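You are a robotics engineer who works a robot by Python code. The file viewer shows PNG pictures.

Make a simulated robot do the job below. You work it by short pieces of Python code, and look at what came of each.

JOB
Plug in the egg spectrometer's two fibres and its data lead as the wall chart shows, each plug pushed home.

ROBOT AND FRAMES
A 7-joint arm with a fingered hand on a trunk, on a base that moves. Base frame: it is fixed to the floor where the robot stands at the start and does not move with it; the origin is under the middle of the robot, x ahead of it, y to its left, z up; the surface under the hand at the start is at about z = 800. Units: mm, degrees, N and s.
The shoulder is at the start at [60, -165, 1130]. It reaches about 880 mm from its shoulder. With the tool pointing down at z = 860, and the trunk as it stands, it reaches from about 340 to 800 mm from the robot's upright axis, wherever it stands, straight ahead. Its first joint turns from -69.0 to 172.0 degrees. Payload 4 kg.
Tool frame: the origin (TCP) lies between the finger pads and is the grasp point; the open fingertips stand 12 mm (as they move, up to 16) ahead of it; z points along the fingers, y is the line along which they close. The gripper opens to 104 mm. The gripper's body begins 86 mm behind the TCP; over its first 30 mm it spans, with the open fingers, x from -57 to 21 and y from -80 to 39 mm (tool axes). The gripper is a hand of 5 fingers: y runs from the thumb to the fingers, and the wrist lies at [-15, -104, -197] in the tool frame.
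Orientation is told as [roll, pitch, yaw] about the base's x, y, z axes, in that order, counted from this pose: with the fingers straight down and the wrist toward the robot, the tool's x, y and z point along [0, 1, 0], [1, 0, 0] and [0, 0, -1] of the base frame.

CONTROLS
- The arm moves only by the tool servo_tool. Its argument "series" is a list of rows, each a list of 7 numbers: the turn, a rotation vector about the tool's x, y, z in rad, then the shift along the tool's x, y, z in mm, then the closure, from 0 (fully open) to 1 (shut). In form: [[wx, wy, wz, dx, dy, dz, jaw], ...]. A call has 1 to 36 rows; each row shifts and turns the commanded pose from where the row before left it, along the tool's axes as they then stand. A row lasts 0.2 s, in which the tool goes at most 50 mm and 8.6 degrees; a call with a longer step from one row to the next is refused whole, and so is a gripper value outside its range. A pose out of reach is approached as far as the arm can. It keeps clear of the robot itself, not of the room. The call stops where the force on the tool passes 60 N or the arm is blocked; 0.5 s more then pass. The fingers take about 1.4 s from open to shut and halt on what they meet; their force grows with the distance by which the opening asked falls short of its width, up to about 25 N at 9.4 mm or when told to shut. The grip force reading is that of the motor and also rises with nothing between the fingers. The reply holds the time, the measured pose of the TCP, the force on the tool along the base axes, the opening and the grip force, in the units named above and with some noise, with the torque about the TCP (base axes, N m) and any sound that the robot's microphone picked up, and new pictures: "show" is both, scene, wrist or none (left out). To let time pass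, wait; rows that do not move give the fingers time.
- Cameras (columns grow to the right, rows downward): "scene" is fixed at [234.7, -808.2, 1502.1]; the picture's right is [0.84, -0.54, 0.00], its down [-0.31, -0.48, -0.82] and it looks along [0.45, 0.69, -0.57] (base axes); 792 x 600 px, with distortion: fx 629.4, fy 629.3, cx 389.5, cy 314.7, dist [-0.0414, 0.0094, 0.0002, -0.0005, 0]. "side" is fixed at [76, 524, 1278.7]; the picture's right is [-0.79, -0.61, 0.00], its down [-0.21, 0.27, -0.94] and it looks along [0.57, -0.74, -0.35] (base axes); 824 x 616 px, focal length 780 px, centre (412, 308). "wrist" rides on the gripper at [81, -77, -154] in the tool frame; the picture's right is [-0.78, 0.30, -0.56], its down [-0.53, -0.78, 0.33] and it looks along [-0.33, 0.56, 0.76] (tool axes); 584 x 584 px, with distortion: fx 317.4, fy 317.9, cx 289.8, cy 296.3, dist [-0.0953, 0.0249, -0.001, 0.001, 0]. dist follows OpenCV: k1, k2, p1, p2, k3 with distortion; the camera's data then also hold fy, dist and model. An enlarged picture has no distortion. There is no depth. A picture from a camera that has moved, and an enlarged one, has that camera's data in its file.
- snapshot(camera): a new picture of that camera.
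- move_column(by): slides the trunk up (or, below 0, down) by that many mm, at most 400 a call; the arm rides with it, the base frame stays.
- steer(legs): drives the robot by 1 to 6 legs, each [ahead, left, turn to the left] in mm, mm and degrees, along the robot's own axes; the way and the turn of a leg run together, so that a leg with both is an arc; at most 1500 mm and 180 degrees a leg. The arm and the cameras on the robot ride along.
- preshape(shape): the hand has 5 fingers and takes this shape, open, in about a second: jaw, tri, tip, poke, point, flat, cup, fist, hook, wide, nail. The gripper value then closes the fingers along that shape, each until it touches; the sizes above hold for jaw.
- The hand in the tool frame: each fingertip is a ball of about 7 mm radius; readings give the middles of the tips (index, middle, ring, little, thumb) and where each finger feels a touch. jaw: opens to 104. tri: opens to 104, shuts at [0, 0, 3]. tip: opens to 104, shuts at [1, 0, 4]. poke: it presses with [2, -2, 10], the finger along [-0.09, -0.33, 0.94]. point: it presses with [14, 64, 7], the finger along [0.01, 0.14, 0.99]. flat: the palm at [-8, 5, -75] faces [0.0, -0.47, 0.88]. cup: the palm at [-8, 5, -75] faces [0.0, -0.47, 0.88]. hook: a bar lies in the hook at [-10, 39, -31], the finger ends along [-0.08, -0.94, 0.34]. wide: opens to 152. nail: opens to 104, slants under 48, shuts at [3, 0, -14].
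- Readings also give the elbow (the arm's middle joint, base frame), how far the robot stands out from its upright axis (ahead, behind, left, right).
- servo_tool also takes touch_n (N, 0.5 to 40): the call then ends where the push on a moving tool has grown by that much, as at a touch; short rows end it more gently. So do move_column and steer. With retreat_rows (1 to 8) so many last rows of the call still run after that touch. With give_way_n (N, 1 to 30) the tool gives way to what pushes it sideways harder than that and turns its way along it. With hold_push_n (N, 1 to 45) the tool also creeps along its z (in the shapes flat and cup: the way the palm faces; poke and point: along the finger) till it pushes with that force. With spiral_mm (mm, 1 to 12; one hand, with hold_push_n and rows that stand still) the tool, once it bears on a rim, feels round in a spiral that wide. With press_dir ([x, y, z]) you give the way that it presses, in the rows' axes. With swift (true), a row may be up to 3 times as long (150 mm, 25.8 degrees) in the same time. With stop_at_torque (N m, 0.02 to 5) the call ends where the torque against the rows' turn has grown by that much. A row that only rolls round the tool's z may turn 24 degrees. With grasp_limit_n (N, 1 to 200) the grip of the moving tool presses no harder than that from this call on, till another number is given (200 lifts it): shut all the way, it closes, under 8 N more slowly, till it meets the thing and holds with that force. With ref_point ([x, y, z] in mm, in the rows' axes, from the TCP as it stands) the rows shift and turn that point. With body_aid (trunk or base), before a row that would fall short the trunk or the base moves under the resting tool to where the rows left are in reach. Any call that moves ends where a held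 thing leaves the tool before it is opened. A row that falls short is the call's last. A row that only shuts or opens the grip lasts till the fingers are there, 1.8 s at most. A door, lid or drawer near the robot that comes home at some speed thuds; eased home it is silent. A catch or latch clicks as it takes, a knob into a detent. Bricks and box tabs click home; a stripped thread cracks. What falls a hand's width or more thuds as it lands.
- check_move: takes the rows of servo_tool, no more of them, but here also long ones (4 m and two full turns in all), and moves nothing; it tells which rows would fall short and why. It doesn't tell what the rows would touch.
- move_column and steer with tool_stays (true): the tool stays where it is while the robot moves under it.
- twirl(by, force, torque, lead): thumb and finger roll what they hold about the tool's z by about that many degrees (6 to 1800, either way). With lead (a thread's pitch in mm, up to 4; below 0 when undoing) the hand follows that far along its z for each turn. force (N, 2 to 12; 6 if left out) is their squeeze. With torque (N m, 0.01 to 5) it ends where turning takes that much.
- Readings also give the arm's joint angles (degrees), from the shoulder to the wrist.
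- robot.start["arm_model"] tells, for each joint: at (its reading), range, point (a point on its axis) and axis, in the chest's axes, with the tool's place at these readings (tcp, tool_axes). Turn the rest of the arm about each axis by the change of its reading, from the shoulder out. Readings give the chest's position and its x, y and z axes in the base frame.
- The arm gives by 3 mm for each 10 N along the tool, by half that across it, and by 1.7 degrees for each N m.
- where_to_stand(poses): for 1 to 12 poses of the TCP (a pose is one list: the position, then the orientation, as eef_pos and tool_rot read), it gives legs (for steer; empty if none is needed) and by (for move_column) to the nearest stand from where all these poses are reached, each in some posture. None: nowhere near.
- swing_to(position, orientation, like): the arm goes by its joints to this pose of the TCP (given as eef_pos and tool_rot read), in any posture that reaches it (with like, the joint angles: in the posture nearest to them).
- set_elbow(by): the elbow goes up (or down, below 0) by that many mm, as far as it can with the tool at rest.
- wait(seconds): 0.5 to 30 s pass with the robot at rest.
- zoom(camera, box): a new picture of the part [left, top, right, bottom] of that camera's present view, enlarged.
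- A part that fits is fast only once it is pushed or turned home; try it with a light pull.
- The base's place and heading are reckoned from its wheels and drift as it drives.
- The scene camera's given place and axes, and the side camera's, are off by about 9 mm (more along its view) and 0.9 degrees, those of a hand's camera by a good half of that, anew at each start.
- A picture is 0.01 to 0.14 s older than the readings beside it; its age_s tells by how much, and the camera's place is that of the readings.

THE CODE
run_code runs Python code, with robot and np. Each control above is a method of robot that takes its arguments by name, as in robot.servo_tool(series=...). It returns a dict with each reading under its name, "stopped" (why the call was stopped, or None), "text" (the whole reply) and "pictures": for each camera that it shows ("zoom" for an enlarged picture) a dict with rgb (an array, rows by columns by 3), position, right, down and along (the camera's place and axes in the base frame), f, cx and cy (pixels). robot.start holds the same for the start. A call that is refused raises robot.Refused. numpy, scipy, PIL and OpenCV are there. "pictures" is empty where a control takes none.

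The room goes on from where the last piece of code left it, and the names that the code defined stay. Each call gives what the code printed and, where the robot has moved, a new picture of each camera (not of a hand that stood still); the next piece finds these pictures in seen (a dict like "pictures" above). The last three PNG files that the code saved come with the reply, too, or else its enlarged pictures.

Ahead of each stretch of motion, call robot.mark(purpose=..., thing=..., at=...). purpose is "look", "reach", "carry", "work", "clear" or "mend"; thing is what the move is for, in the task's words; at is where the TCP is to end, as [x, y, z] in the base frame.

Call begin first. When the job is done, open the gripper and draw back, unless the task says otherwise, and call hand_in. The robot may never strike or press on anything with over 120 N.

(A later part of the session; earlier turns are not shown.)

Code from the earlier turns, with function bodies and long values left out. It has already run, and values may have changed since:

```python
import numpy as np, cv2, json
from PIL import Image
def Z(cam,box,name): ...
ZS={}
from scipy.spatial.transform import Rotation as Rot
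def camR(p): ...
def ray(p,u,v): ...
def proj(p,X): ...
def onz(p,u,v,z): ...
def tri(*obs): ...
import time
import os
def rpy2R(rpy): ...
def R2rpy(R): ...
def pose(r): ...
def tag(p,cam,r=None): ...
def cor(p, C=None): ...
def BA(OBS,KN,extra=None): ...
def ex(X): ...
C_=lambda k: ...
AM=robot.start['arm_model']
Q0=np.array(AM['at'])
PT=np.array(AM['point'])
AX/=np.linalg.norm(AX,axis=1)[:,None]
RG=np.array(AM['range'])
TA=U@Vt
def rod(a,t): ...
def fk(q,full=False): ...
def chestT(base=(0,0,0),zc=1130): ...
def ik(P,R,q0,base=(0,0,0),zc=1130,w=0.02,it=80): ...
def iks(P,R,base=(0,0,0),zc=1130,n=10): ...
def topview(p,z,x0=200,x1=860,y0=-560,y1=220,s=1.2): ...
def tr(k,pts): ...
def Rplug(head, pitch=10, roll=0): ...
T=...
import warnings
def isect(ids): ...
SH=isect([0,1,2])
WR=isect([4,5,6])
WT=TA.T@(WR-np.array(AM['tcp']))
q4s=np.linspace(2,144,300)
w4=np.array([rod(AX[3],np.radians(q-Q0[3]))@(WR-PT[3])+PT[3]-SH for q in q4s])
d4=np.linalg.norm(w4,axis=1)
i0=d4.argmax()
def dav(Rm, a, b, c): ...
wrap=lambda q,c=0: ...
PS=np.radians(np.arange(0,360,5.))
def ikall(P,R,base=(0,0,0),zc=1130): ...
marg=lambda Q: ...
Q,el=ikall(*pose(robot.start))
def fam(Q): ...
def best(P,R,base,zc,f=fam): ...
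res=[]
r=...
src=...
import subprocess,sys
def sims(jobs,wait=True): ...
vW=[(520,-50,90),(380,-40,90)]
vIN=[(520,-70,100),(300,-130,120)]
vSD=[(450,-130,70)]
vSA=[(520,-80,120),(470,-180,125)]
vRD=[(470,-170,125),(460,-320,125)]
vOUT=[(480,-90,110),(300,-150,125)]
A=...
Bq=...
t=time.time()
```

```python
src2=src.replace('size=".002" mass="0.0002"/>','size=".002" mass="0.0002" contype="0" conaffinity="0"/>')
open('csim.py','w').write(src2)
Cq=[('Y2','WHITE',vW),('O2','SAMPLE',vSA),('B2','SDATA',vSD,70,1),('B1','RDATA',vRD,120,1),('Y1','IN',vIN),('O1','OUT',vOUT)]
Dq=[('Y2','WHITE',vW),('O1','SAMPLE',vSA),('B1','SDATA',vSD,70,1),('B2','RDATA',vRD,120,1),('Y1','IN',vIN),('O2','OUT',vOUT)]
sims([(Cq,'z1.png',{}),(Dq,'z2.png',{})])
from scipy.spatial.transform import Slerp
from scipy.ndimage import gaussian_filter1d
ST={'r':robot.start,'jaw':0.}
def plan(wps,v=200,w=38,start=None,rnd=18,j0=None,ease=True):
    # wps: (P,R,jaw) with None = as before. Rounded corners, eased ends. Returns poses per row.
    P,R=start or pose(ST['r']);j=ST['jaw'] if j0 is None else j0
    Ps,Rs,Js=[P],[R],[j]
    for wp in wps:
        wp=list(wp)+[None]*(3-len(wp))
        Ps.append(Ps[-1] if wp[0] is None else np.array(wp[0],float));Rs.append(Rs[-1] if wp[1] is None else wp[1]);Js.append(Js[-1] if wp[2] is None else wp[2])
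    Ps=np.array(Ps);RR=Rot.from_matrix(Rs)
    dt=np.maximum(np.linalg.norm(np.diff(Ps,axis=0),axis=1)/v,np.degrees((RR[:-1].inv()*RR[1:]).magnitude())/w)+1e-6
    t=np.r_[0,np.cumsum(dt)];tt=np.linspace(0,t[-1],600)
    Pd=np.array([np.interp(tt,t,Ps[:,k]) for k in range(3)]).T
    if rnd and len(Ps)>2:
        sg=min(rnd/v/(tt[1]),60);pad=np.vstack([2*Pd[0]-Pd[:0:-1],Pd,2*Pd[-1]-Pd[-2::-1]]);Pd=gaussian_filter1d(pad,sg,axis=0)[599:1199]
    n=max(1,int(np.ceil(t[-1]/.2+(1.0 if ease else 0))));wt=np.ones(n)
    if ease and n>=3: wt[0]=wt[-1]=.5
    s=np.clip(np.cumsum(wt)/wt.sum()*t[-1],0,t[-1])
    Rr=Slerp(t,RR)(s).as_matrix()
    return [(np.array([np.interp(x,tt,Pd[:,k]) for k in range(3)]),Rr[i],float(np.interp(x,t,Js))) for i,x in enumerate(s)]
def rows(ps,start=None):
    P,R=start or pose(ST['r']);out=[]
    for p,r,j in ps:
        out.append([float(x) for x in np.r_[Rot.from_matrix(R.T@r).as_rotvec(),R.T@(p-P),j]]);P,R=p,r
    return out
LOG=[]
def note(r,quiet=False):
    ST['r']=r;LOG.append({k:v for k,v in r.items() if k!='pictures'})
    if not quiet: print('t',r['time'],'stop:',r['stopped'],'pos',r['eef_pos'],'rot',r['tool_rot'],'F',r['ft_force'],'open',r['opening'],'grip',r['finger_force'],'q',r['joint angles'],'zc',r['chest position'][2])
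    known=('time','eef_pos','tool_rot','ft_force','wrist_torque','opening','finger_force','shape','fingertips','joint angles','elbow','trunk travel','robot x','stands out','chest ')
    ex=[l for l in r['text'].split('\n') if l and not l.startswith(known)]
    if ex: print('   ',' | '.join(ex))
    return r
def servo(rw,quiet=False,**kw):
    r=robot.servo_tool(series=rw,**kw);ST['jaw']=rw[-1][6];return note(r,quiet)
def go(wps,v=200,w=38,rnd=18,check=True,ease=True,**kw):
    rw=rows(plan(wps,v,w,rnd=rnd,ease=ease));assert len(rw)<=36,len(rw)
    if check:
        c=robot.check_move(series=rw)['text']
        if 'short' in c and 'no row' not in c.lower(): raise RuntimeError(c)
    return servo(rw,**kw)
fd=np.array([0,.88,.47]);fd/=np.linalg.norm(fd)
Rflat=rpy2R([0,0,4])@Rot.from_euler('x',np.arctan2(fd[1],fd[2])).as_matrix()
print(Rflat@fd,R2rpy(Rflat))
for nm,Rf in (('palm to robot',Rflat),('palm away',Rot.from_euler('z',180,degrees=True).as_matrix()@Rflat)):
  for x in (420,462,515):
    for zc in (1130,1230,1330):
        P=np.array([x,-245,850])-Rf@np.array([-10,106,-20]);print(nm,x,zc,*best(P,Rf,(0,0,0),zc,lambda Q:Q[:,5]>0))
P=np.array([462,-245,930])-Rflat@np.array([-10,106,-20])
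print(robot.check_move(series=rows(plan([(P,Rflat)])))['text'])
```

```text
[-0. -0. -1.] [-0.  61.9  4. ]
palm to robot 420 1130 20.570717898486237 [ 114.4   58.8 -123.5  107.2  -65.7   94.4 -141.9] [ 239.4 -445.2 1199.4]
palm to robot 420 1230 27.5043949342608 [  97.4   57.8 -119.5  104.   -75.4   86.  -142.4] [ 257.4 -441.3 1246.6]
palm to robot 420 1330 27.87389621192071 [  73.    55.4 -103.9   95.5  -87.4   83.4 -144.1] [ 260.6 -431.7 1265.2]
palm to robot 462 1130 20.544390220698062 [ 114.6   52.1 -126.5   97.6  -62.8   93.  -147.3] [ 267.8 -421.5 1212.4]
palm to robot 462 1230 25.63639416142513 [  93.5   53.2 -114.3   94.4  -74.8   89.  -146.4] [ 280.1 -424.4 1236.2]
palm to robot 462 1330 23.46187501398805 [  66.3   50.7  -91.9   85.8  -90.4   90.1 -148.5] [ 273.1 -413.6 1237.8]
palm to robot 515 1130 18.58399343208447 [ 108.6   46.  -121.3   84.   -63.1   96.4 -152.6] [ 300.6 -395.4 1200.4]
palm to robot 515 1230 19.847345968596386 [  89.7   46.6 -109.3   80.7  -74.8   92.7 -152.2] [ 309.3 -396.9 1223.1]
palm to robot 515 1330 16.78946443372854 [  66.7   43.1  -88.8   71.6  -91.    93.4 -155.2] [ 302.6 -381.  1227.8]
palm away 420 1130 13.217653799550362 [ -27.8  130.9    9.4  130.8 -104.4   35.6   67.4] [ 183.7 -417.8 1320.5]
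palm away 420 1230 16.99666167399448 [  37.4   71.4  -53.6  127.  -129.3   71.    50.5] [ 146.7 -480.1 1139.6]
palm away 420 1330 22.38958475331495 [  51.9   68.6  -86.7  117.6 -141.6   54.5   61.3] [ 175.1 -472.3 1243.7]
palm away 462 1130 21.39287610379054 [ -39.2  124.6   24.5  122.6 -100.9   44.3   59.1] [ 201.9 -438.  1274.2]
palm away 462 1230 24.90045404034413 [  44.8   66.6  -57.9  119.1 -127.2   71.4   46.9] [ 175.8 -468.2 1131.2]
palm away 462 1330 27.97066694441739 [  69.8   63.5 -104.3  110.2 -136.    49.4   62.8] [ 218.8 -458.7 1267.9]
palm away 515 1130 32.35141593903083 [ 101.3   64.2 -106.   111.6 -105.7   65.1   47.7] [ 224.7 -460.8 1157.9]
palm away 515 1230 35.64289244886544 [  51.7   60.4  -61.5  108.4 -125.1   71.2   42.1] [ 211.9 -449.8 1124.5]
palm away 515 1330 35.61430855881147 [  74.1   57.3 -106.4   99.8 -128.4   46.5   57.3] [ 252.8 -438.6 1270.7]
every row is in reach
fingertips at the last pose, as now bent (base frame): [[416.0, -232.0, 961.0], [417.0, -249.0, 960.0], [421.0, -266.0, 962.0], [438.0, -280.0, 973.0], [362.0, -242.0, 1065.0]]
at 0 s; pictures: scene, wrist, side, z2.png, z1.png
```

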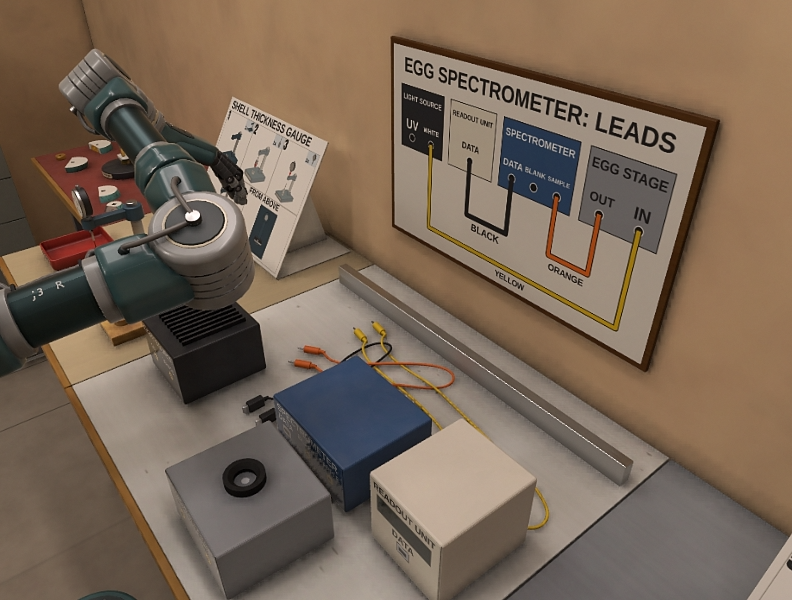

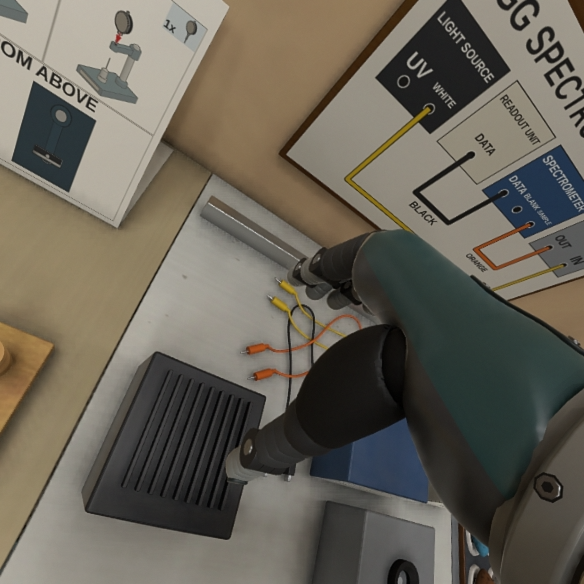

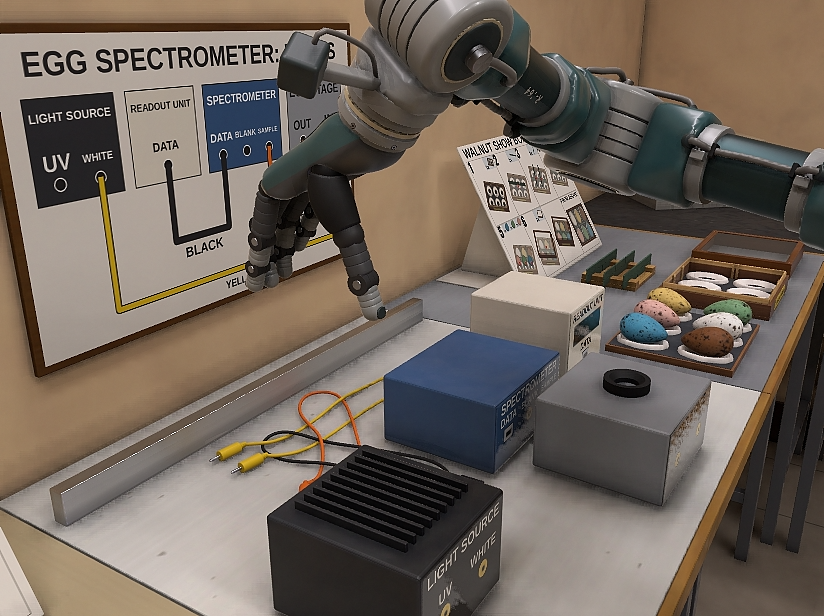

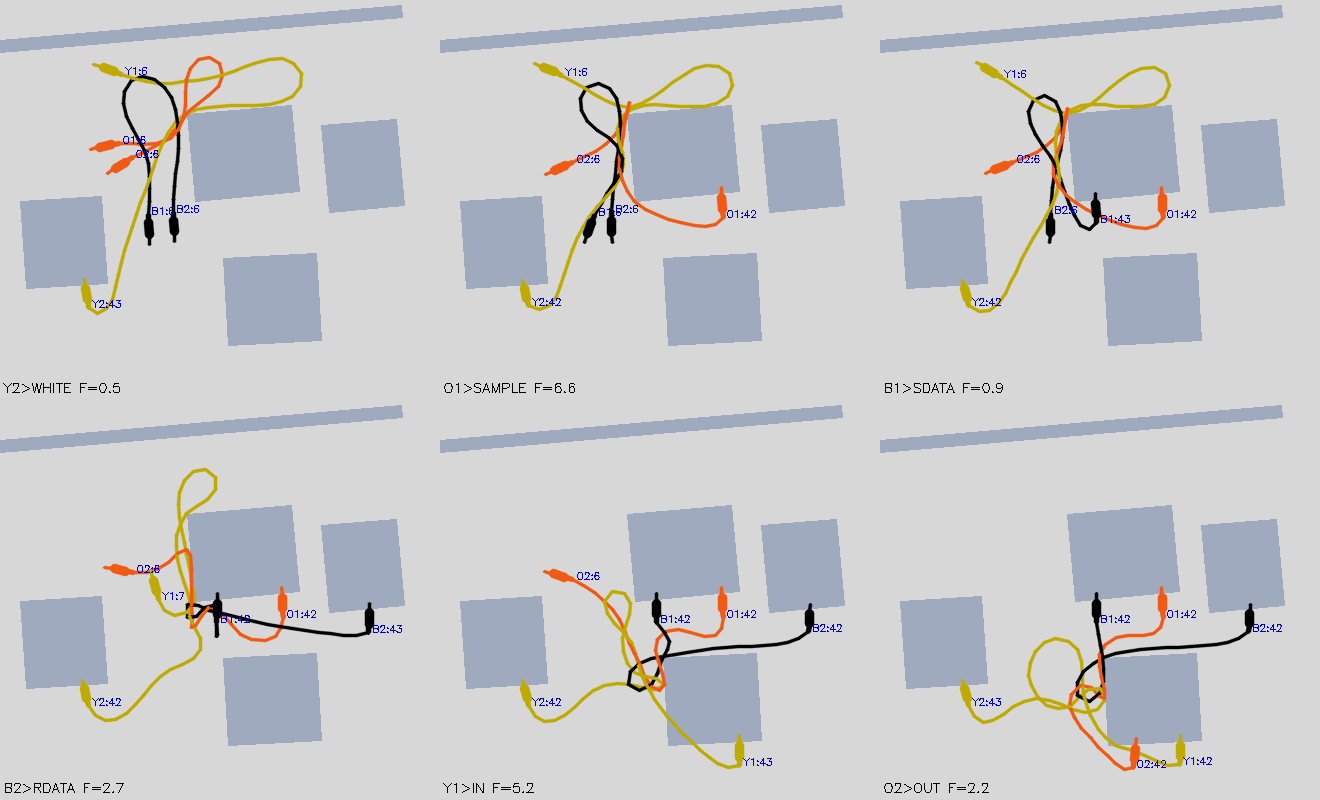

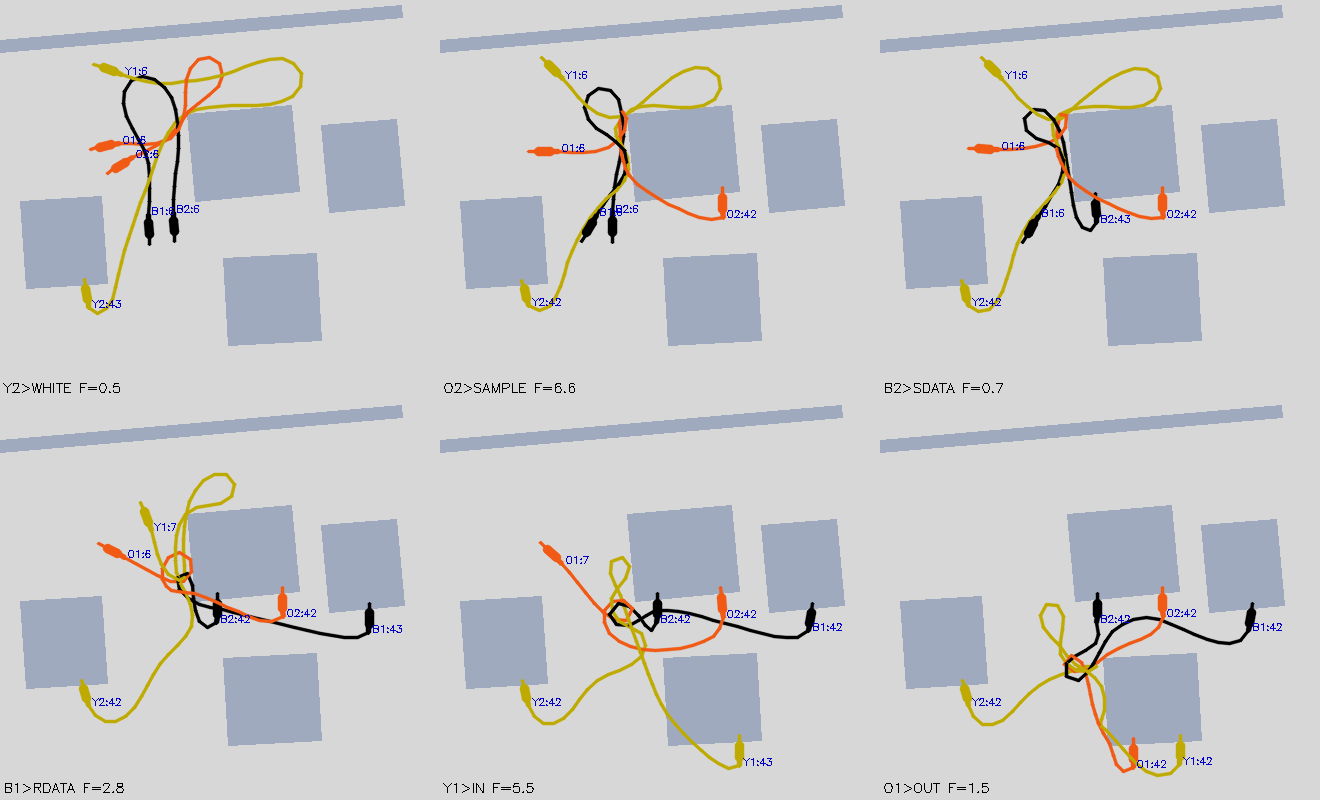

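```python
open('batch.py','w').write(r'''
from csim import *
import copy,itertools
vW=[(520,-50,90),(380,-40,90)];vIN=[(520,-70,100),(300,-130,120)];vSD=[(450,-130,70)];vSA=[(520,-80,110),(465,-150,120)];vRD=[(460,-150,120),(455,-320,120)];vOUT=[(480,-90,110),(300,-150,125)]
V=dict(WHITE=(vW,70),IN=(vIN,120),SDATA=(vSD,70,1),SAMPLE=(vSA,120),RDATA=(vRD,120,1),OUT=(vOUT,120))
ya=sys.argv[1];mu=float(sys.argv[2]);yb='2' if ya=='1' else '1'
m,d=build(mu=mu);cache={():(copy.copy(d),[],[])}
def get(seq):
    seq=tuple(seq)
    if seq not in cache:
        d0,F,ims=get(seq[:-1]);d=copy.copy(d0);k,s=seq[-1];f=carry(m,d,k,s,*V[s]);fe=np.linalg.norm(d.efc_force[:d.ne].reshape(-1,6)[:,:3],axis=1).max()
        cache[seq]=(d,F+[(round(float(f),1),round(float(fe),1))],ims+[draw(m,d,'%s>%s F=%.1f %.1f'%(k,s,f,fe))])
    return cache[seq]
for order in (('SDATA','SAMPLE','RDATA','OUT'),('SDATA','RDATA','SAMPLE','OUT'),('SAMPLE','OUT','SDATA','RDATA')):
  for b in ('12','21'):
    for o in ('12','21'):
        A=dict(SDATA='B'+b[0],RDATA='B'+b[1],SAMPLE='O'+o[0],OUT='O'+o[1]);seq=[('Y'+ya,'WHITE'),('Y'+yb,'IN')]+[(A[s],s) for s in order]
        d,F,ims=get(seq);nm='_'.join(k+s for k,s in seq)+'_%g'%mu
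        cv2.imwrite('sims/'+nm+'.jpg',np.vstack([np.hstack(ims[:3]),np.hstack(ims[3:])])[:,:,::-1]);print(nm,F,flush=True)
''')
os.makedirs('sims',exist_ok=True)
PR=[subprocess.Popen([sys.executable,'batch.py',y,'0.8'],stdout=open('sims/log%s.txt'%y,'w'),stderr=subprocess.STDOUT) for y in '12']
T2=dict(O=([590,0,809],110),Ob=([600,-20,809],60),B2=([472,-110,809],186),B1=([480,-50,809],150),
 OUT=([225,-237,842],3),IN=([230,-317,842],3),SAMPLE=([495,-290,842],5),SDATA=([487,-172,842],5),RDATA=([470,-435,842],5))
res=[]
for bx in (-50,-100,-150,-200):
  for by in (-100,0,100,200):
    for h in (-15,0,15,30):
      for zc in (1130,1230):
        ms=[best(P,Rplug(hh,3),(bx,by,h),zc)[0] for P,hh in T2.values()]
        res.append((round(min(ms),1),bx,by,h,zc,np.round(ms)))
res.sort(key=lambda r:-r[0]);print(list(T2))
for r in res[:16]: print(r)
time.sleep(240)
for y in '12': print(open('sims/log%s.txt'%y).read())
```

```text
['O', 'Ob', 'B2', 'B1', 'OUT', 'IN', 'SAMPLE', 'SDATA', 'RDATA']
(np.float64(16.2), -200, -100, 30, 1230, array([27., 31., 48., 27., 17., 16., 31., 28., 39.]))
(np.float64(15.6), -200, 0, 30, 1230, array([18., 40., 44., 41., 16., 19., 37., 30., 45.]))
(np.float64(14.5), -150, 200, 15, 1230, array([15., 37., 16., 60., 24., 28., 42., 36., 25.]))
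(np.float64(13.9), -50, 200, 0, 1230, array([20., 28., 44., 51., 14., 18., 35., 31., 40.]))
(np.float64(13.7), -150, -100, 15, 1230, array([36., 31., 54., 19., 16., 14., 29., 26., 33.]))
(np.float64(12.8), -100, 100, 0, 1230, array([24., 32., 46., 41., 13., 19., 36., 28., 39.]))
(np.float64(12.7), -100, -100, 0, 1230, array([27., 15., 47., 14., 16., 13., 28., 25., 32.]))
(np.float64(12.7), -150, 0, 15, 1230, array([30., 35., 52., 31., 13., 15., 32., 28., 38.]))
(np.float64(12.0), -200, -100, 15, 1130, array([16., 16., 46., 22., 15., 12., 25., 23., 28.]))
(np.float64(11.6), -50, 100, -15, 1230, array([27., 29., 46., 37., 12., 17., 35., 27., 36.]))
(np.float64(11.5), -100, 0, 0, 1230, array([35., 31., 52., 27., 11., 13., 30., 27., 37.]))
(np.float64(10.9), -50, 0, -15, 1230, array([27., 18., 43., 22., 11., 12., 29., 26., 35.]))
(np.float64(10.6), -150, 0, 0, 1130, array([18., 29., 44., 28., 11., 12., 28., 23., 34.]))
(np.float64(10.5), -50, 200, 15, 1230, array([27., 24., 49., 56., 11., 14., 33., 32., 42.]))
(np.float64(10.0), -100, 100, -15, 1130, array([10., 28., 39., 38., 11., 16., 31., 28., 38.]))
(np.float64(9.9), -150, 200, 30, 1230, array([10., 33., 31., 66., 22., 25., 44., 41., 29.]))
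Y1WHITE_Y2IN_B1SDATA_O1SAMPLE_B2RDATA_O2OUT_0.8 [(0.7, 6.1), (6.1, 1.0), (1.0, 2.3), (2.3, 0.8), (1.8, 4.8), (4.8, 0.6)]
Y1WHITE_Y2IN_B1SDATA_O2SAMPLE_B2RDATA_O1OUT_0.8 [(0.7, 6.1), (6.1, 1.0), (1.0, 2.3), (2.3, 0.8), (1.4, 4.7), (4.7, 0.7)]
Y1WHITE_Y2IN_B2SDATA_O1SAMPLE_B1RDATA_O2OUT_0.8 [(0.7, 6.1), (6.1, 1.0), (1.0, 2.3), (2.3, 0.8), (0.9, 5.2), (5.2, 0.6)]

Y2WHITE_Y1IN_B1SDATA_O1SAMPLE_B2RDATA_O2OUT_0.8 [(0.8, 6.1), (6.1, 0.9), (0.9, 2.5), (2.5, 0.8), (1.0, 4.9), (4.9, 0.6)]
Y2WHITE_Y1IN_B1SDATA_O2SAMPLE_B2RDATA_O1OUT_0.8 [(0.8, 6.1), (6.1, 0.9), (0.9, 2.5), (2.5, 0.8), (1.2, 5.0), (5.0, 0.7)]
at 0 s; pictures: none, as the robot has not moved
```

```python
for p in PR: p.kill()
src3=src2.replace("SOCK=dict(WHITE=(333,47,43,4),OUT=(226,-237,43,3),IN=(231,-317,43,3),SAMPLE=(486,-288,43,5),SDATA=(477,-174,43,5),RDATA=(462,-436,43,5))","SOCK=dict(WHITE=(326,47,43,4),OUT=(222,-237,43,3),IN=(226,-317,43,3),SAMPLE=(482,-288,43,5),SDATA=(472,-174,43,5),RDATA=(455,-436,43,5))")
open('csim.py','w').write(src3)
PR=[subprocess.Popen([sys.executable,'batch.py',y,'0.8'],stdout=open('sims/log%s.txt'%y,'w'),stderr=subprocess.STDOUT) for y in '12']
time.sleep(280)
for y in '12': print(open('sims/log%s.txt'%y).read())
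```

```text
Y1WHITE_Y2IN_B1SDATA_O1SAMPLE_B2RDATA_O2OUT_0.8 [(0.5, 0.1), (0.6, 0.1), (0.2, 0.1), (0.6, 0.1), (1.2, 0.2), (0.5, 0.2)]
Y1WHITE_Y2IN_B1SDATA_O2SAMPLE_B2RDATA_O1OUT_0.8 [(0.5, 0.1), (0.6, 0.1), (0.2, 0.1), (0.9, 0.1), (1.1, 0.2), (0.4, 0.1)]
Y1WHITE_Y2IN_B2SDATA_O1SAMPLE_B1RDATA_O2OUT_0.8 [(0.5, 0.1), (0.6, 0.1), (0.3, 0.1), (0.5, 0.1), (0.8, 0.2), (0.2, 0.1)]
Y1WHITE_Y2IN_B2SDATA_O2SAMPLE_B1RDATA_O1OUT_0.8 [(0.5, 0.1), (0.6, 0.1), (0.3, 0.1), (0.8, 0.1), (0.6, 0.2), (0.6, 0.1)]
Y1WHITE_Y2IN_B1SDATA_B2RDATA_O1SAMPLE_O2OUT_0.8 [(0.5, 0.1), (0.6, 0.1), (0.2, 0.1), (1.4, 0.2), (0.5, 0.3), (0.3, 0.2)]
Y1WHITE_Y2IN_B1SDATA_B2RDATA_O2SAMPLE_O1OUT_0.8 [(0.5, 0.1), (0.6, 0.1), (0.2, 0.1), (1.4, 0.2), (0.3, 0.2), (0.6, 0.1)]

Y2WHITE_Y1IN_B1SDATA_O1SAMPLE_B2RDATA_O2OUT_0.8 [(0.7, 0.1), (0.4, 0.1), (0.2, 0.1), (0.6, 0.1), (1.0, 0.2), (0.2, 0.1)]
Y2WHITE_Y1IN_B1SDATA_O2SAMPLE_B2RDATA_O1OUT_0.8 [(0.7, 0.1), (0.4, 0.1), (0.2, 0.1), (0.6, 0.1), (0.7, 0.2), (0.3, 0.1)]
Y2WHITE_Y1IN_B2SDATA_O1SAMPLE_B1RDATA_O2OUT_0.8 [(0.7, 0.1), (0.4, 0.1), (0.2, 0.1), (0.7, 0.1), (0.7, 0.2), (0.3, 0.1)]
Y2WHITE_Y1IN_B2SDATA_O2SAMPLE_B1RDATA_O1OUT_0.8 [(0.7, 0.1), (0.4, 0.1), (0.2, 0.1), (0.6, 0.1), (0.5, 0.2), (0.4, 0.1)]
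at 0 s; pictures: none, as the robot has not moved
```

```python
time.sleep(280)
for y in '12': print(open('sims/log%s.txt'%y).read())
```

```text
Y1WHITE_Y2IN_B1SDATA_O1SAMPLE_B2RDATA_O2OUT_0.8 [(0.5, 0.1), (0.6, 0.1), (0.2, 0.1), (0.6, 0.1), (1.2, 0.2), (0.5, 0.2)]
Y1WHITE_Y2IN_B1SDATA_O2SAMPLE_B2RDATA_O1OUT_0.8 [(0.5, 0.1), (0.6, 0.1), (0.2, 0.1), (0.9, 0.1), (1.1, 0.2), (0.4, 0.1)]
Y1WHITE_Y2IN_B2SDATA_O1SAMPLE_B1RDATA_O2OUT_0.8 [(0.5, 0.1), (0.6, 0.1), (0.3, 0.1), (0.5, 0.1), (0.8, 0.2), (0.2, 0.1)]
Y1WHITE_Y2IN_B2SDATA_O2SAMPLE_B1RDATA_O1OUT_0.8 [(0.5, 0.1), (0.6, 0.1), (0.3, 0.1), (0.8, 0.1), (0.6, 0.2), (0.6, 0.1)]
Y1WHITE_Y2IN_B1SDATA_B2RDATA_O1SAMPLE_O2OUT_0.8 [(0.5, 0.1), (0.6, 0.1), (0.2, 0.1), (1.4, 0.2), (0.5, 0.3), (0.3, 0.2)]
Y1WHITE_Y2IN_B1SDATA_B2RDATA_O2SAMPLE_O1OUT_0.8 [(0.5, 0.1), (0.6, 0.1), (0.2, 0.1), (1.4, 0.2), (0.3, 0.2), (0.6, 0.1)]
Y1WHITE_Y2IN_B2SDATA_B1RDATA_O1SAMPLE_O2OUT_0.8 [(0.5, 0.1), (0.6, 0.1), (0.3, 0.1), (1.0, 0.2), (0.3, 0.2), (0.2, 0.1)]
Y1WHITE_Y2IN_B2SDATA_B1RDATA_O2SAMPLE_O1OUT_0.8 [(0.5, 0.1), (0.6, 0.1), (0.3, 0.1), (1.0, 0.2), (0.3, 0.2), (0.2, 0.2)]
Y1WHITE_Y2IN_O1SAMPLE_O2OUT_B1SDATA_B2RDATA_0.8 [(0.5, 0.1), (0.6, 0.1), (0.7, 0.1), (0.4, 0.1), (0.3, 0.1), (0.5, 0.1)]
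Y1WHITE_Y2IN_O2SAMPLE_O1OUT_B1SDATA_B2RDATA_0.8 [(0.5, 0.1), (0.6, 0.1), (1.2, 0.1), (0.7, 0.1), (0.3, 0.1), (0.5, 0.2)]
Y1WHITE_Y2IN_O1SAMPLE_O2OUT_B2SDATA_B1RDATA_0.8 [(0.5, 0.1), (0.6, 0.1), (0.7, 0.1), (0.4, 0.1), (0.7, 0.1), (0.5, 0.1)]
Y1WHITE_Y2IN_O2SAMPLE_O1OUT_B2SDATA_B1RDATA_0.8 [(0.5, 0.1), (0.6, 0.1), (1.2, 0.1), (0.7, 0.1), (0.4, 0.1), (4.3, 0.2)]

Y2WHITE_Y1IN_B1SDATA_O1SAMPLE_B2RDATA_O2OUT_0.8 [(0.7, 0.1), (0.4, 0.1), (0.2, 0.1), (0.6, 0.1), (1.0, 0.2), (0.2, 0.1)]
Y2WHITE_Y1IN_B1SDATA_O2SAMPLE_B2RDATA_O1OUT_0.8 [(0.7, 0.1), (0.4, 0.1), (0.2, 0.1), (0.6, 0.1), (0.7, 0.2), (0.3, 0.1)]
Y2WHITE_Y1IN_B2SDATA_O1SAMPLE_B1RDATA_O2OUT_0.8 [(0.7, 0.1), (0.4, 0.1), (0.2, 0.1), (0.7, 0.1), (0.7, 0.2), (0.3, 0.1)]
Y2WHITE_Y1IN_B2SDATA_O2SAMPLE_B1RDATA_O1OUT_0.8 [(0.7, 0.1), (0.4, 0.1), (0.2, 0.1), (0.6, 0.1), (0.5, 0.2), (0.4, 0.1)]
Y2WHITE_Y1IN_B1SDATA_B2RDATA_O1SAMPLE_O2OUT_0.8 [(0.7, 0.1), (0.4, 0.1), (0.2, 0.1), (1.2, 0.2), (0.2, 0.2), (0.3, 0.2)]
Y2WHITE_Y1IN_B1SDATA_B2RDATA_O2SAMPLE_O1OUT_0.8 [(0.7, 0.1), (0.4, 0.1), (0.2, 0.1), (1.2, 0.2), (0.4, 0.2), (0.3, 0.1)]
Y2WHITE_Y1IN_B2SDATA_B1RDATA_O1SAMPLE_O2OUT_0.8 [(0.7, 0.1), (0.4, 0.1), (0.2, 0.1), (1.0, 0.2), (0.3, 0.2), (0.7, 0.2)]
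Y2WHITE_Y1IN_B2SDATA_B1RDATA_O2SAMPLE_O1OUT_0.8 [(0.7, 0.1), (0.4, 0.1), (0.2, 0.1), (1.0, 0.2), (0.4, 0.2), (0.4, 0.1)]
Y2WHITE_Y1IN_O1SAMPLE_O2OUT_B1SDATA_B2RDATA_0.8 [(0.7, 0.1), (0.4, 0.1), (1.0, 0.1), (0.6, 0.1), (0.4, 0.1), (0.5, 0.1)]
Y2WHITE_Y1IN_O2SAMPLE_O1OUT_B1SDATA_B2RDATA_0.8 [(0.7, 0.1), (0.4, 0.1), (0.7, 0.1), (0.5, 0.1), (0.3, 0.1), (0.5, 0.2)]
at 0 s; pictures: none, as the robot has not moved
```

View /workdir/runs/start0/sims/Y2WHITE_Y1IN_B2SDATA_O2SAMPLE_B1RDATA_O1OUT_0.8.jpg

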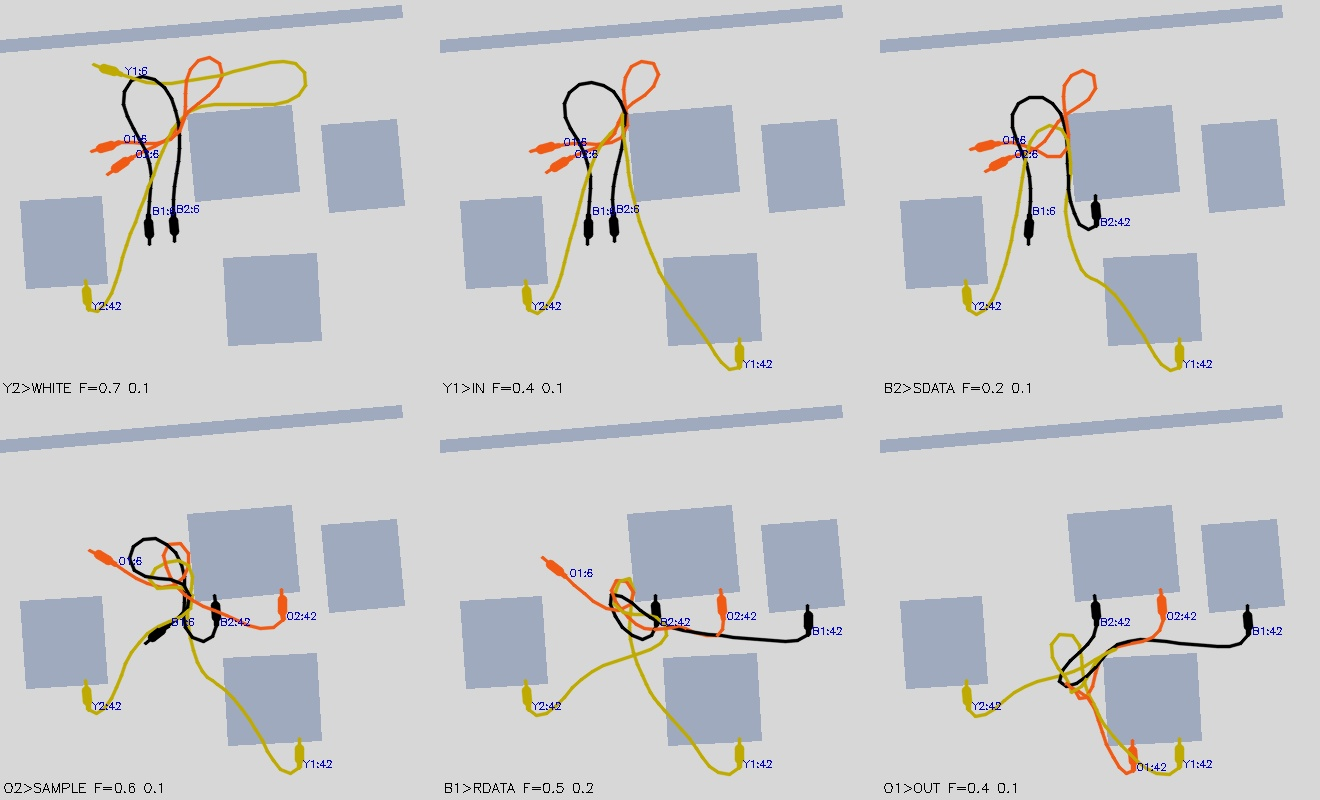

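View /workdir/runs/start0/sims/Y1WHITE_Y2IN_B2SDATA_B1RDATA_O1SAMPLE_O2OUT_0.8.jpg

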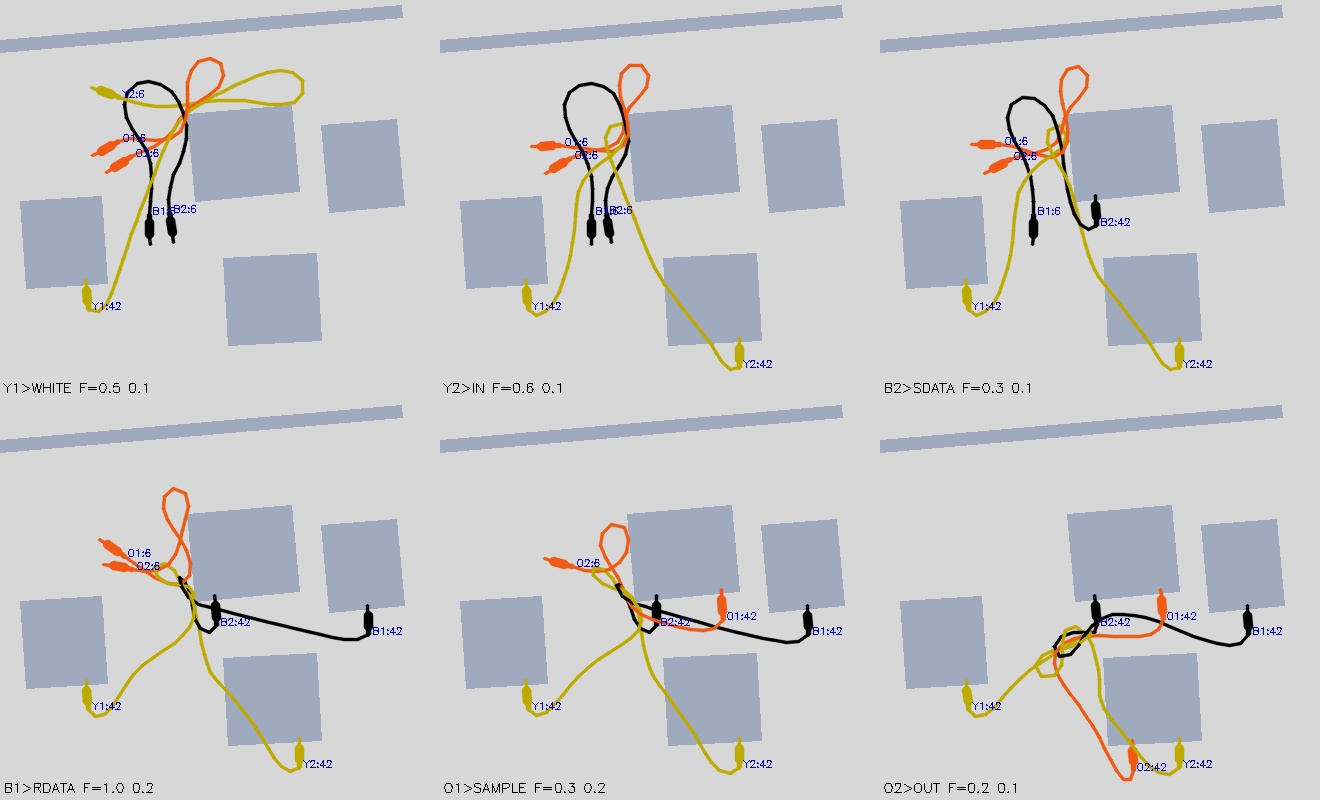

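```python
for p in PR: p.kill()
robot.mark(purpose='reach',thing='gap between the egg stage and the spectrometer, to free its sockets',at=[430,-237,1015])
r=note(robot.preshape(shape='flat')); print(r['fingertips'])
ft=np.array(r['fingertips']); print(ft@Rflat.T)
```

```text
t 0.9 stop: None pos [486.4, 113.7, 1086.0] rot [0.1, 0.1, 0.1] F [0.3, -0.4, -0.6] open 0.0 grip 0.0 q [96.7, 9.6, -69.9, 103.4, -117.4, 109.0, -96.2] zc 1129.9
[[12.0, 94.2, -22.2], [-11.1, 104.6, -18.0], [-31.9, 95.2, -20.3], [-52.2, 73.1, -32.0], [48.5, 52.1, -45.0]]
[[ 63.   16.4 -72.6]
 [ 65.8  -6.5 -83.8]
 [ 64.8 -27.4 -74.4]
 [ 66.2 -47.7 -49.4]
 [ 60.7  52.9 -24.8]]
at 1 s; pictures: scene, wrist, side
```

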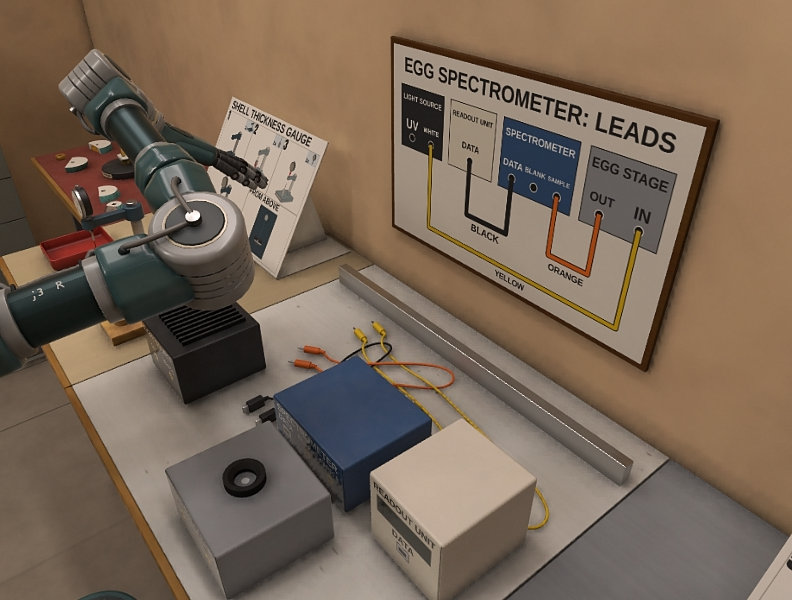

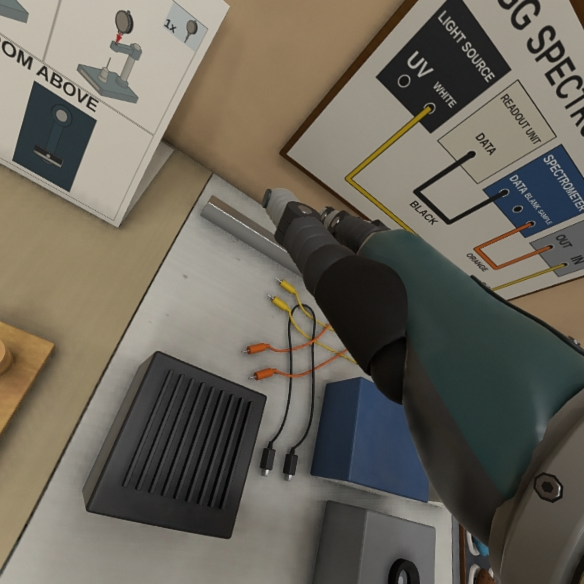

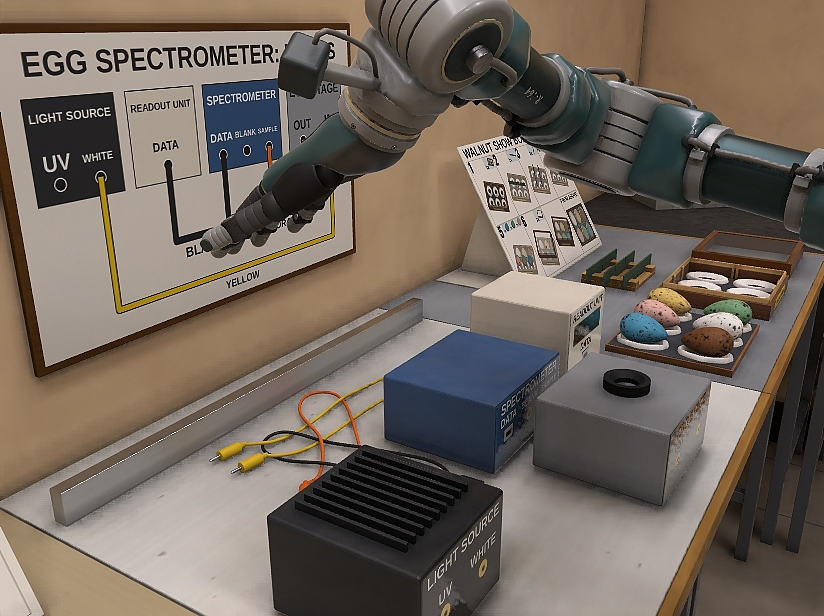

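```python
def ZZ(key,cam,box,name=None):
    r=robot.zoom(camera=cam,box=[int(b) for b in box]);p=tag(r['pictures']['zoom'],cam,r if 'eef_pos' in r else ST['r']);ZS[key]=p
    if name: Image.fromarray(p['rgb']).save(name)
    return p
def Zat(key,cam,X,size,name=None,marks=None):
    # enlarged picture, 'size' px of the full view, about the point X
    r=robot.snapshot(camera=cam);p=tag(r['pictures'][cam],cam,r if 'eef_pos' in r else ST['r']);u,v=proj(cor(p),X)[0];H,W=p['rgb'].shape[:2]
    w=size;h=size*H/W;u=np.clip(u,w/2,W-w/2);v=np.clip(v,h/2,H-h/2)
    p=ZZ(key,cam,[u-w/2,v-h/2,u+w/2,v+h/2])
    if name: show(key,name,marks)
    return p
def show(key,name,marks=None,lines=None,gain=1):
    p=ZS[key];im=np.clip(p['rgb'].astype(float)*gain,0,255).astype('uint8').copy()
    if marks is not None:
        for u,v in proj(cor(p),marks): cv2.drawMarker(im,(int(round(u)),int(round(v))),(0,255,0),cv2.MARKER_CROSS,9,1)
    for L in lines or []:
        cv2.polylines(im,[np.round(proj(cor(p),L)*16).astype('int32')],False,(0,255,255),1,cv2.LINE_AA,4)
    Image.fromarray(im).save(name)
def tipsW(r=None):
    r=r or ST['r'];P,R=pose(r);return P+np.array(r['fingertips'])@R.T
ZZ('bl0','wrist',[235,400,335,500],'z1.png')
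mid=ft[1]
P=np.array([463,-240,915])-Rflat@mid
robot.mark(purpose='reach',thing='gap between the egg stage and the spectrometer, to free its sockets',at=P.round().tolist())
rw=rows(plan([(P+[10,70,60],Rflat),(P,Rflat)],v=220,w=38,rnd=30));print(len(rw));print(robot.check_move(series=rw)['text'])
r=servo(rw);print(P,R2rpy(Rflat));print(tipsW())
Zat('g1','side',[463,-240,900],200,'z2.png',tipsW());Zat('g2','scene',[463,-240,900],160,'z3.png',tipsW());
```

```text
12
every row is in reach
fingertips at the last pose, as now bent (base frame): [[458.0, -217.0, 926.0], [462.0, -240.0, 915.0], [461.0, -261.0, 925.0], [462.0, -282.0, 950.0], [456.0, -180.0, 974.0]]
t 4.5 stop: None pos [393.3, -232.5, 998.2] rot [0.0, 62.0, 3.9] F [-0.6, 0.3, -0.1] open 0.0 grip 0.0 q [111.7, 54.1, -109.9, 97.4, -62.7, 106.3, -141.4] zc 1128.6
    joints allow a turn about the tool's z of: [70.0, -40.0]
[ 397.2 -233.5  998.8] [-0.  61.9  4. ]
[[ 459.6 -216.4  925.2]
 [ 461.4 -238.   914.4]
 [ 461.9 -259.6  923.3]
 [ 465.1 -282.7  949.1]
 [ 458.7 -188.5  969.9]]
at 4 s; pictures: scene, wrist, side, z1.png, z2.png, z3.png
```

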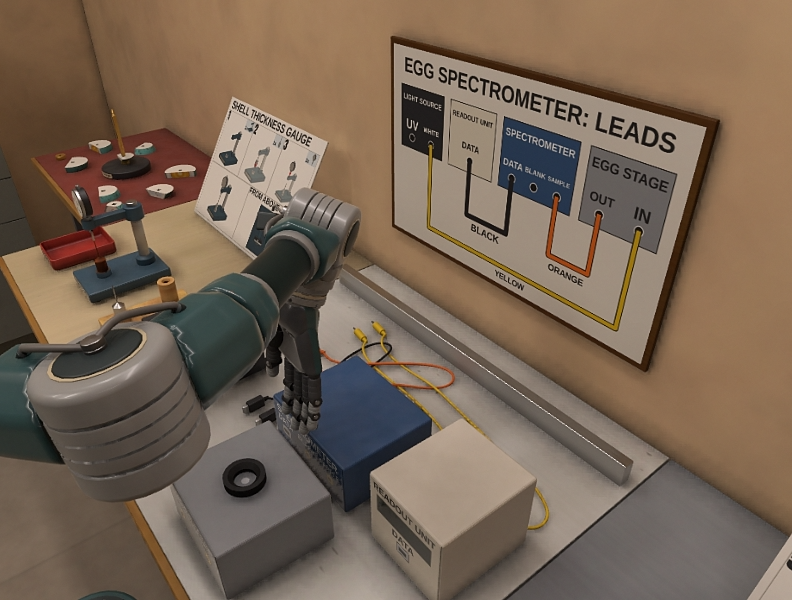

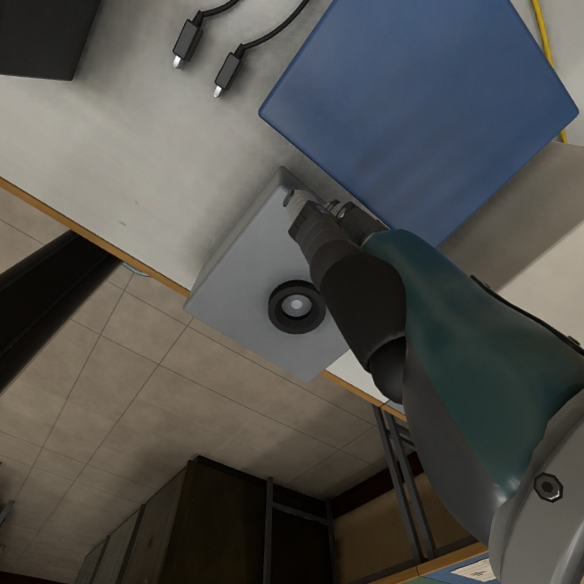

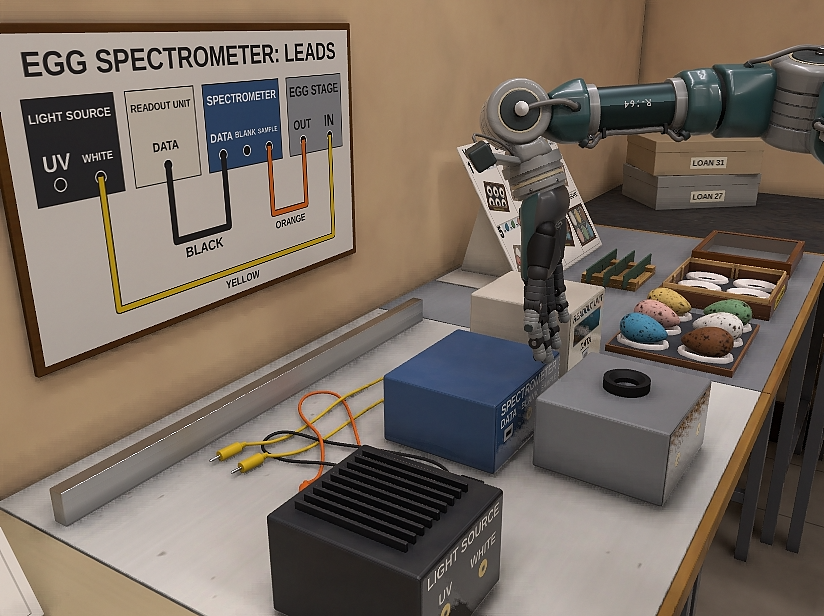

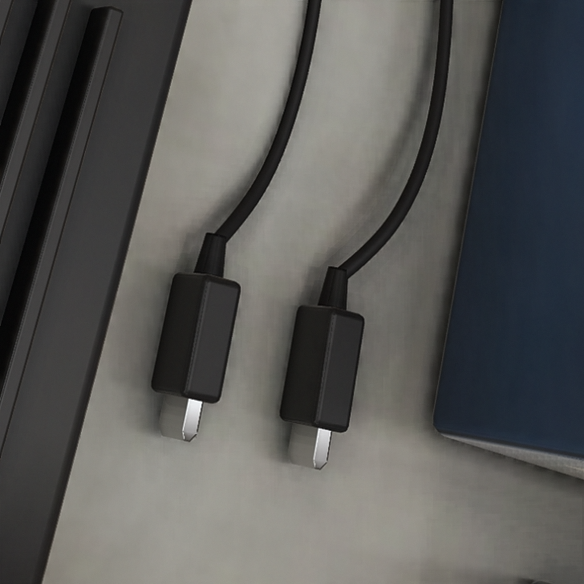

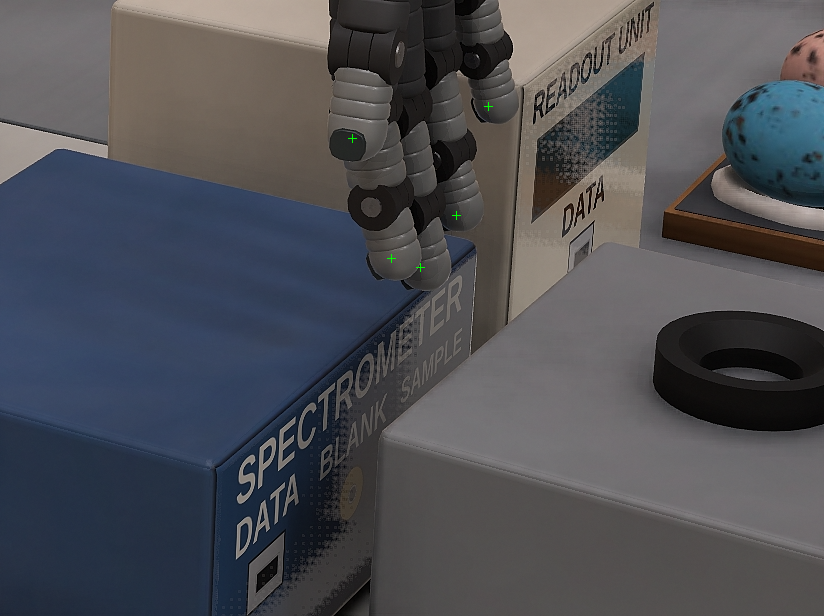

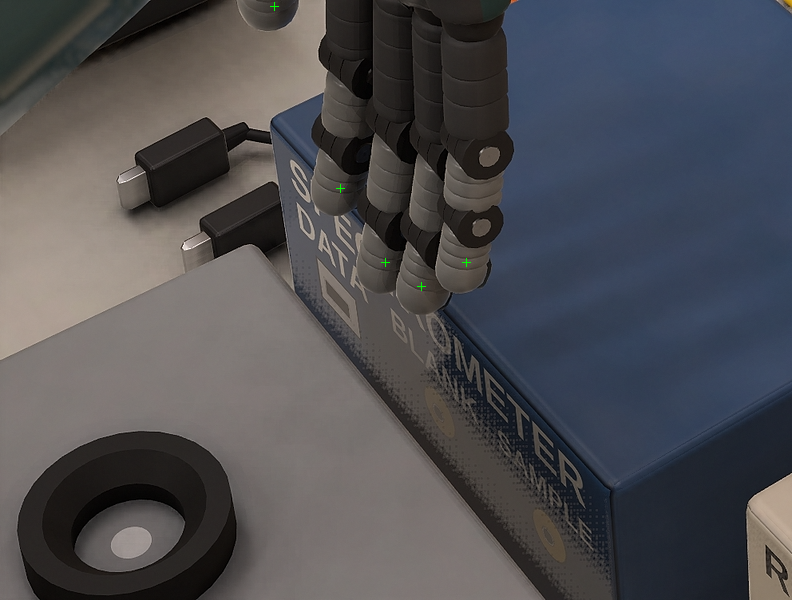

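```python
for k in('bl0',): ZS[k]['tool']
mid=np.array(ST['r']['fingertips'][1])
def flatpose(tip,lead,yaw=4.3):
    R=Rot.from_euler('z',yaw-4,degrees=True).as_matrix()@Rot.from_rotvec(np.radians(-lead)*np.array([-np.sin(.07),np.cos(.07),0])).as_matrix()@Rflat
    return np.array(tip)-R@mid,R
P,R=flatpose([466,-236,850],3);print(R@fd)
robot.mark(purpose='reach',thing='spectrometer, to ease it back from the egg stage',at=P.round().tolist())
r=go([(P,R)],v=90,check=False,touch_n=5);print(tipsW())
if not r['stopped']:
    P,R=flatpose([466+26,-236+2,850],7)
    robot.mark(purpose='work',thing='spectrometer, eased back to free its sockets',at=P.round().tolist())
    r=go([(P,R)],v=25,check=False,touch_n=22);print(tipsW(),r['wrist_torque'])
Zat('g1','side',[500,-220,860],260,'z2.png',tipsW());Zat('g2','scene',[520,-240,880],240,'z3.png',tipsW());
```

```text
[ 0.1  0.  -1. ]
t 7.4 stop: stopped in row 4: the force on the tool changed by as much as was asked; the commanded pose now lies on the row's line, as far along as the tool got pos [393.9, -233.2, 947.2] rot [-0.1, 59.9, 4.2] F [-4.1, -0.1, 0.0] open 0.0 grip 0.0 q [106.6, 55.1, -111.3, 99.7, -68.1, 99.3, -142.1] zc 1131.9
    touch: [-, [-11.2, 91.2, -42.8], -, -, -] | joints allow a turn about the tool's z of: [90.0, -30.0] | stopped in row 4: the force on the tool changed by as much as was asked; the commanded pose now lies on the row's line, as far along as the tool got
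[[ 462.7 -216.5  876.7]
 [ 460.8 -239.1  865. ]
 [ 466.3 -261.4  874.5]
 [ 467.8 -282.9  900.7]
 [ 460.  -188.8  921.4]]
at 7 s; pictures: scene, wrist, side, z2.png, z3.png
```

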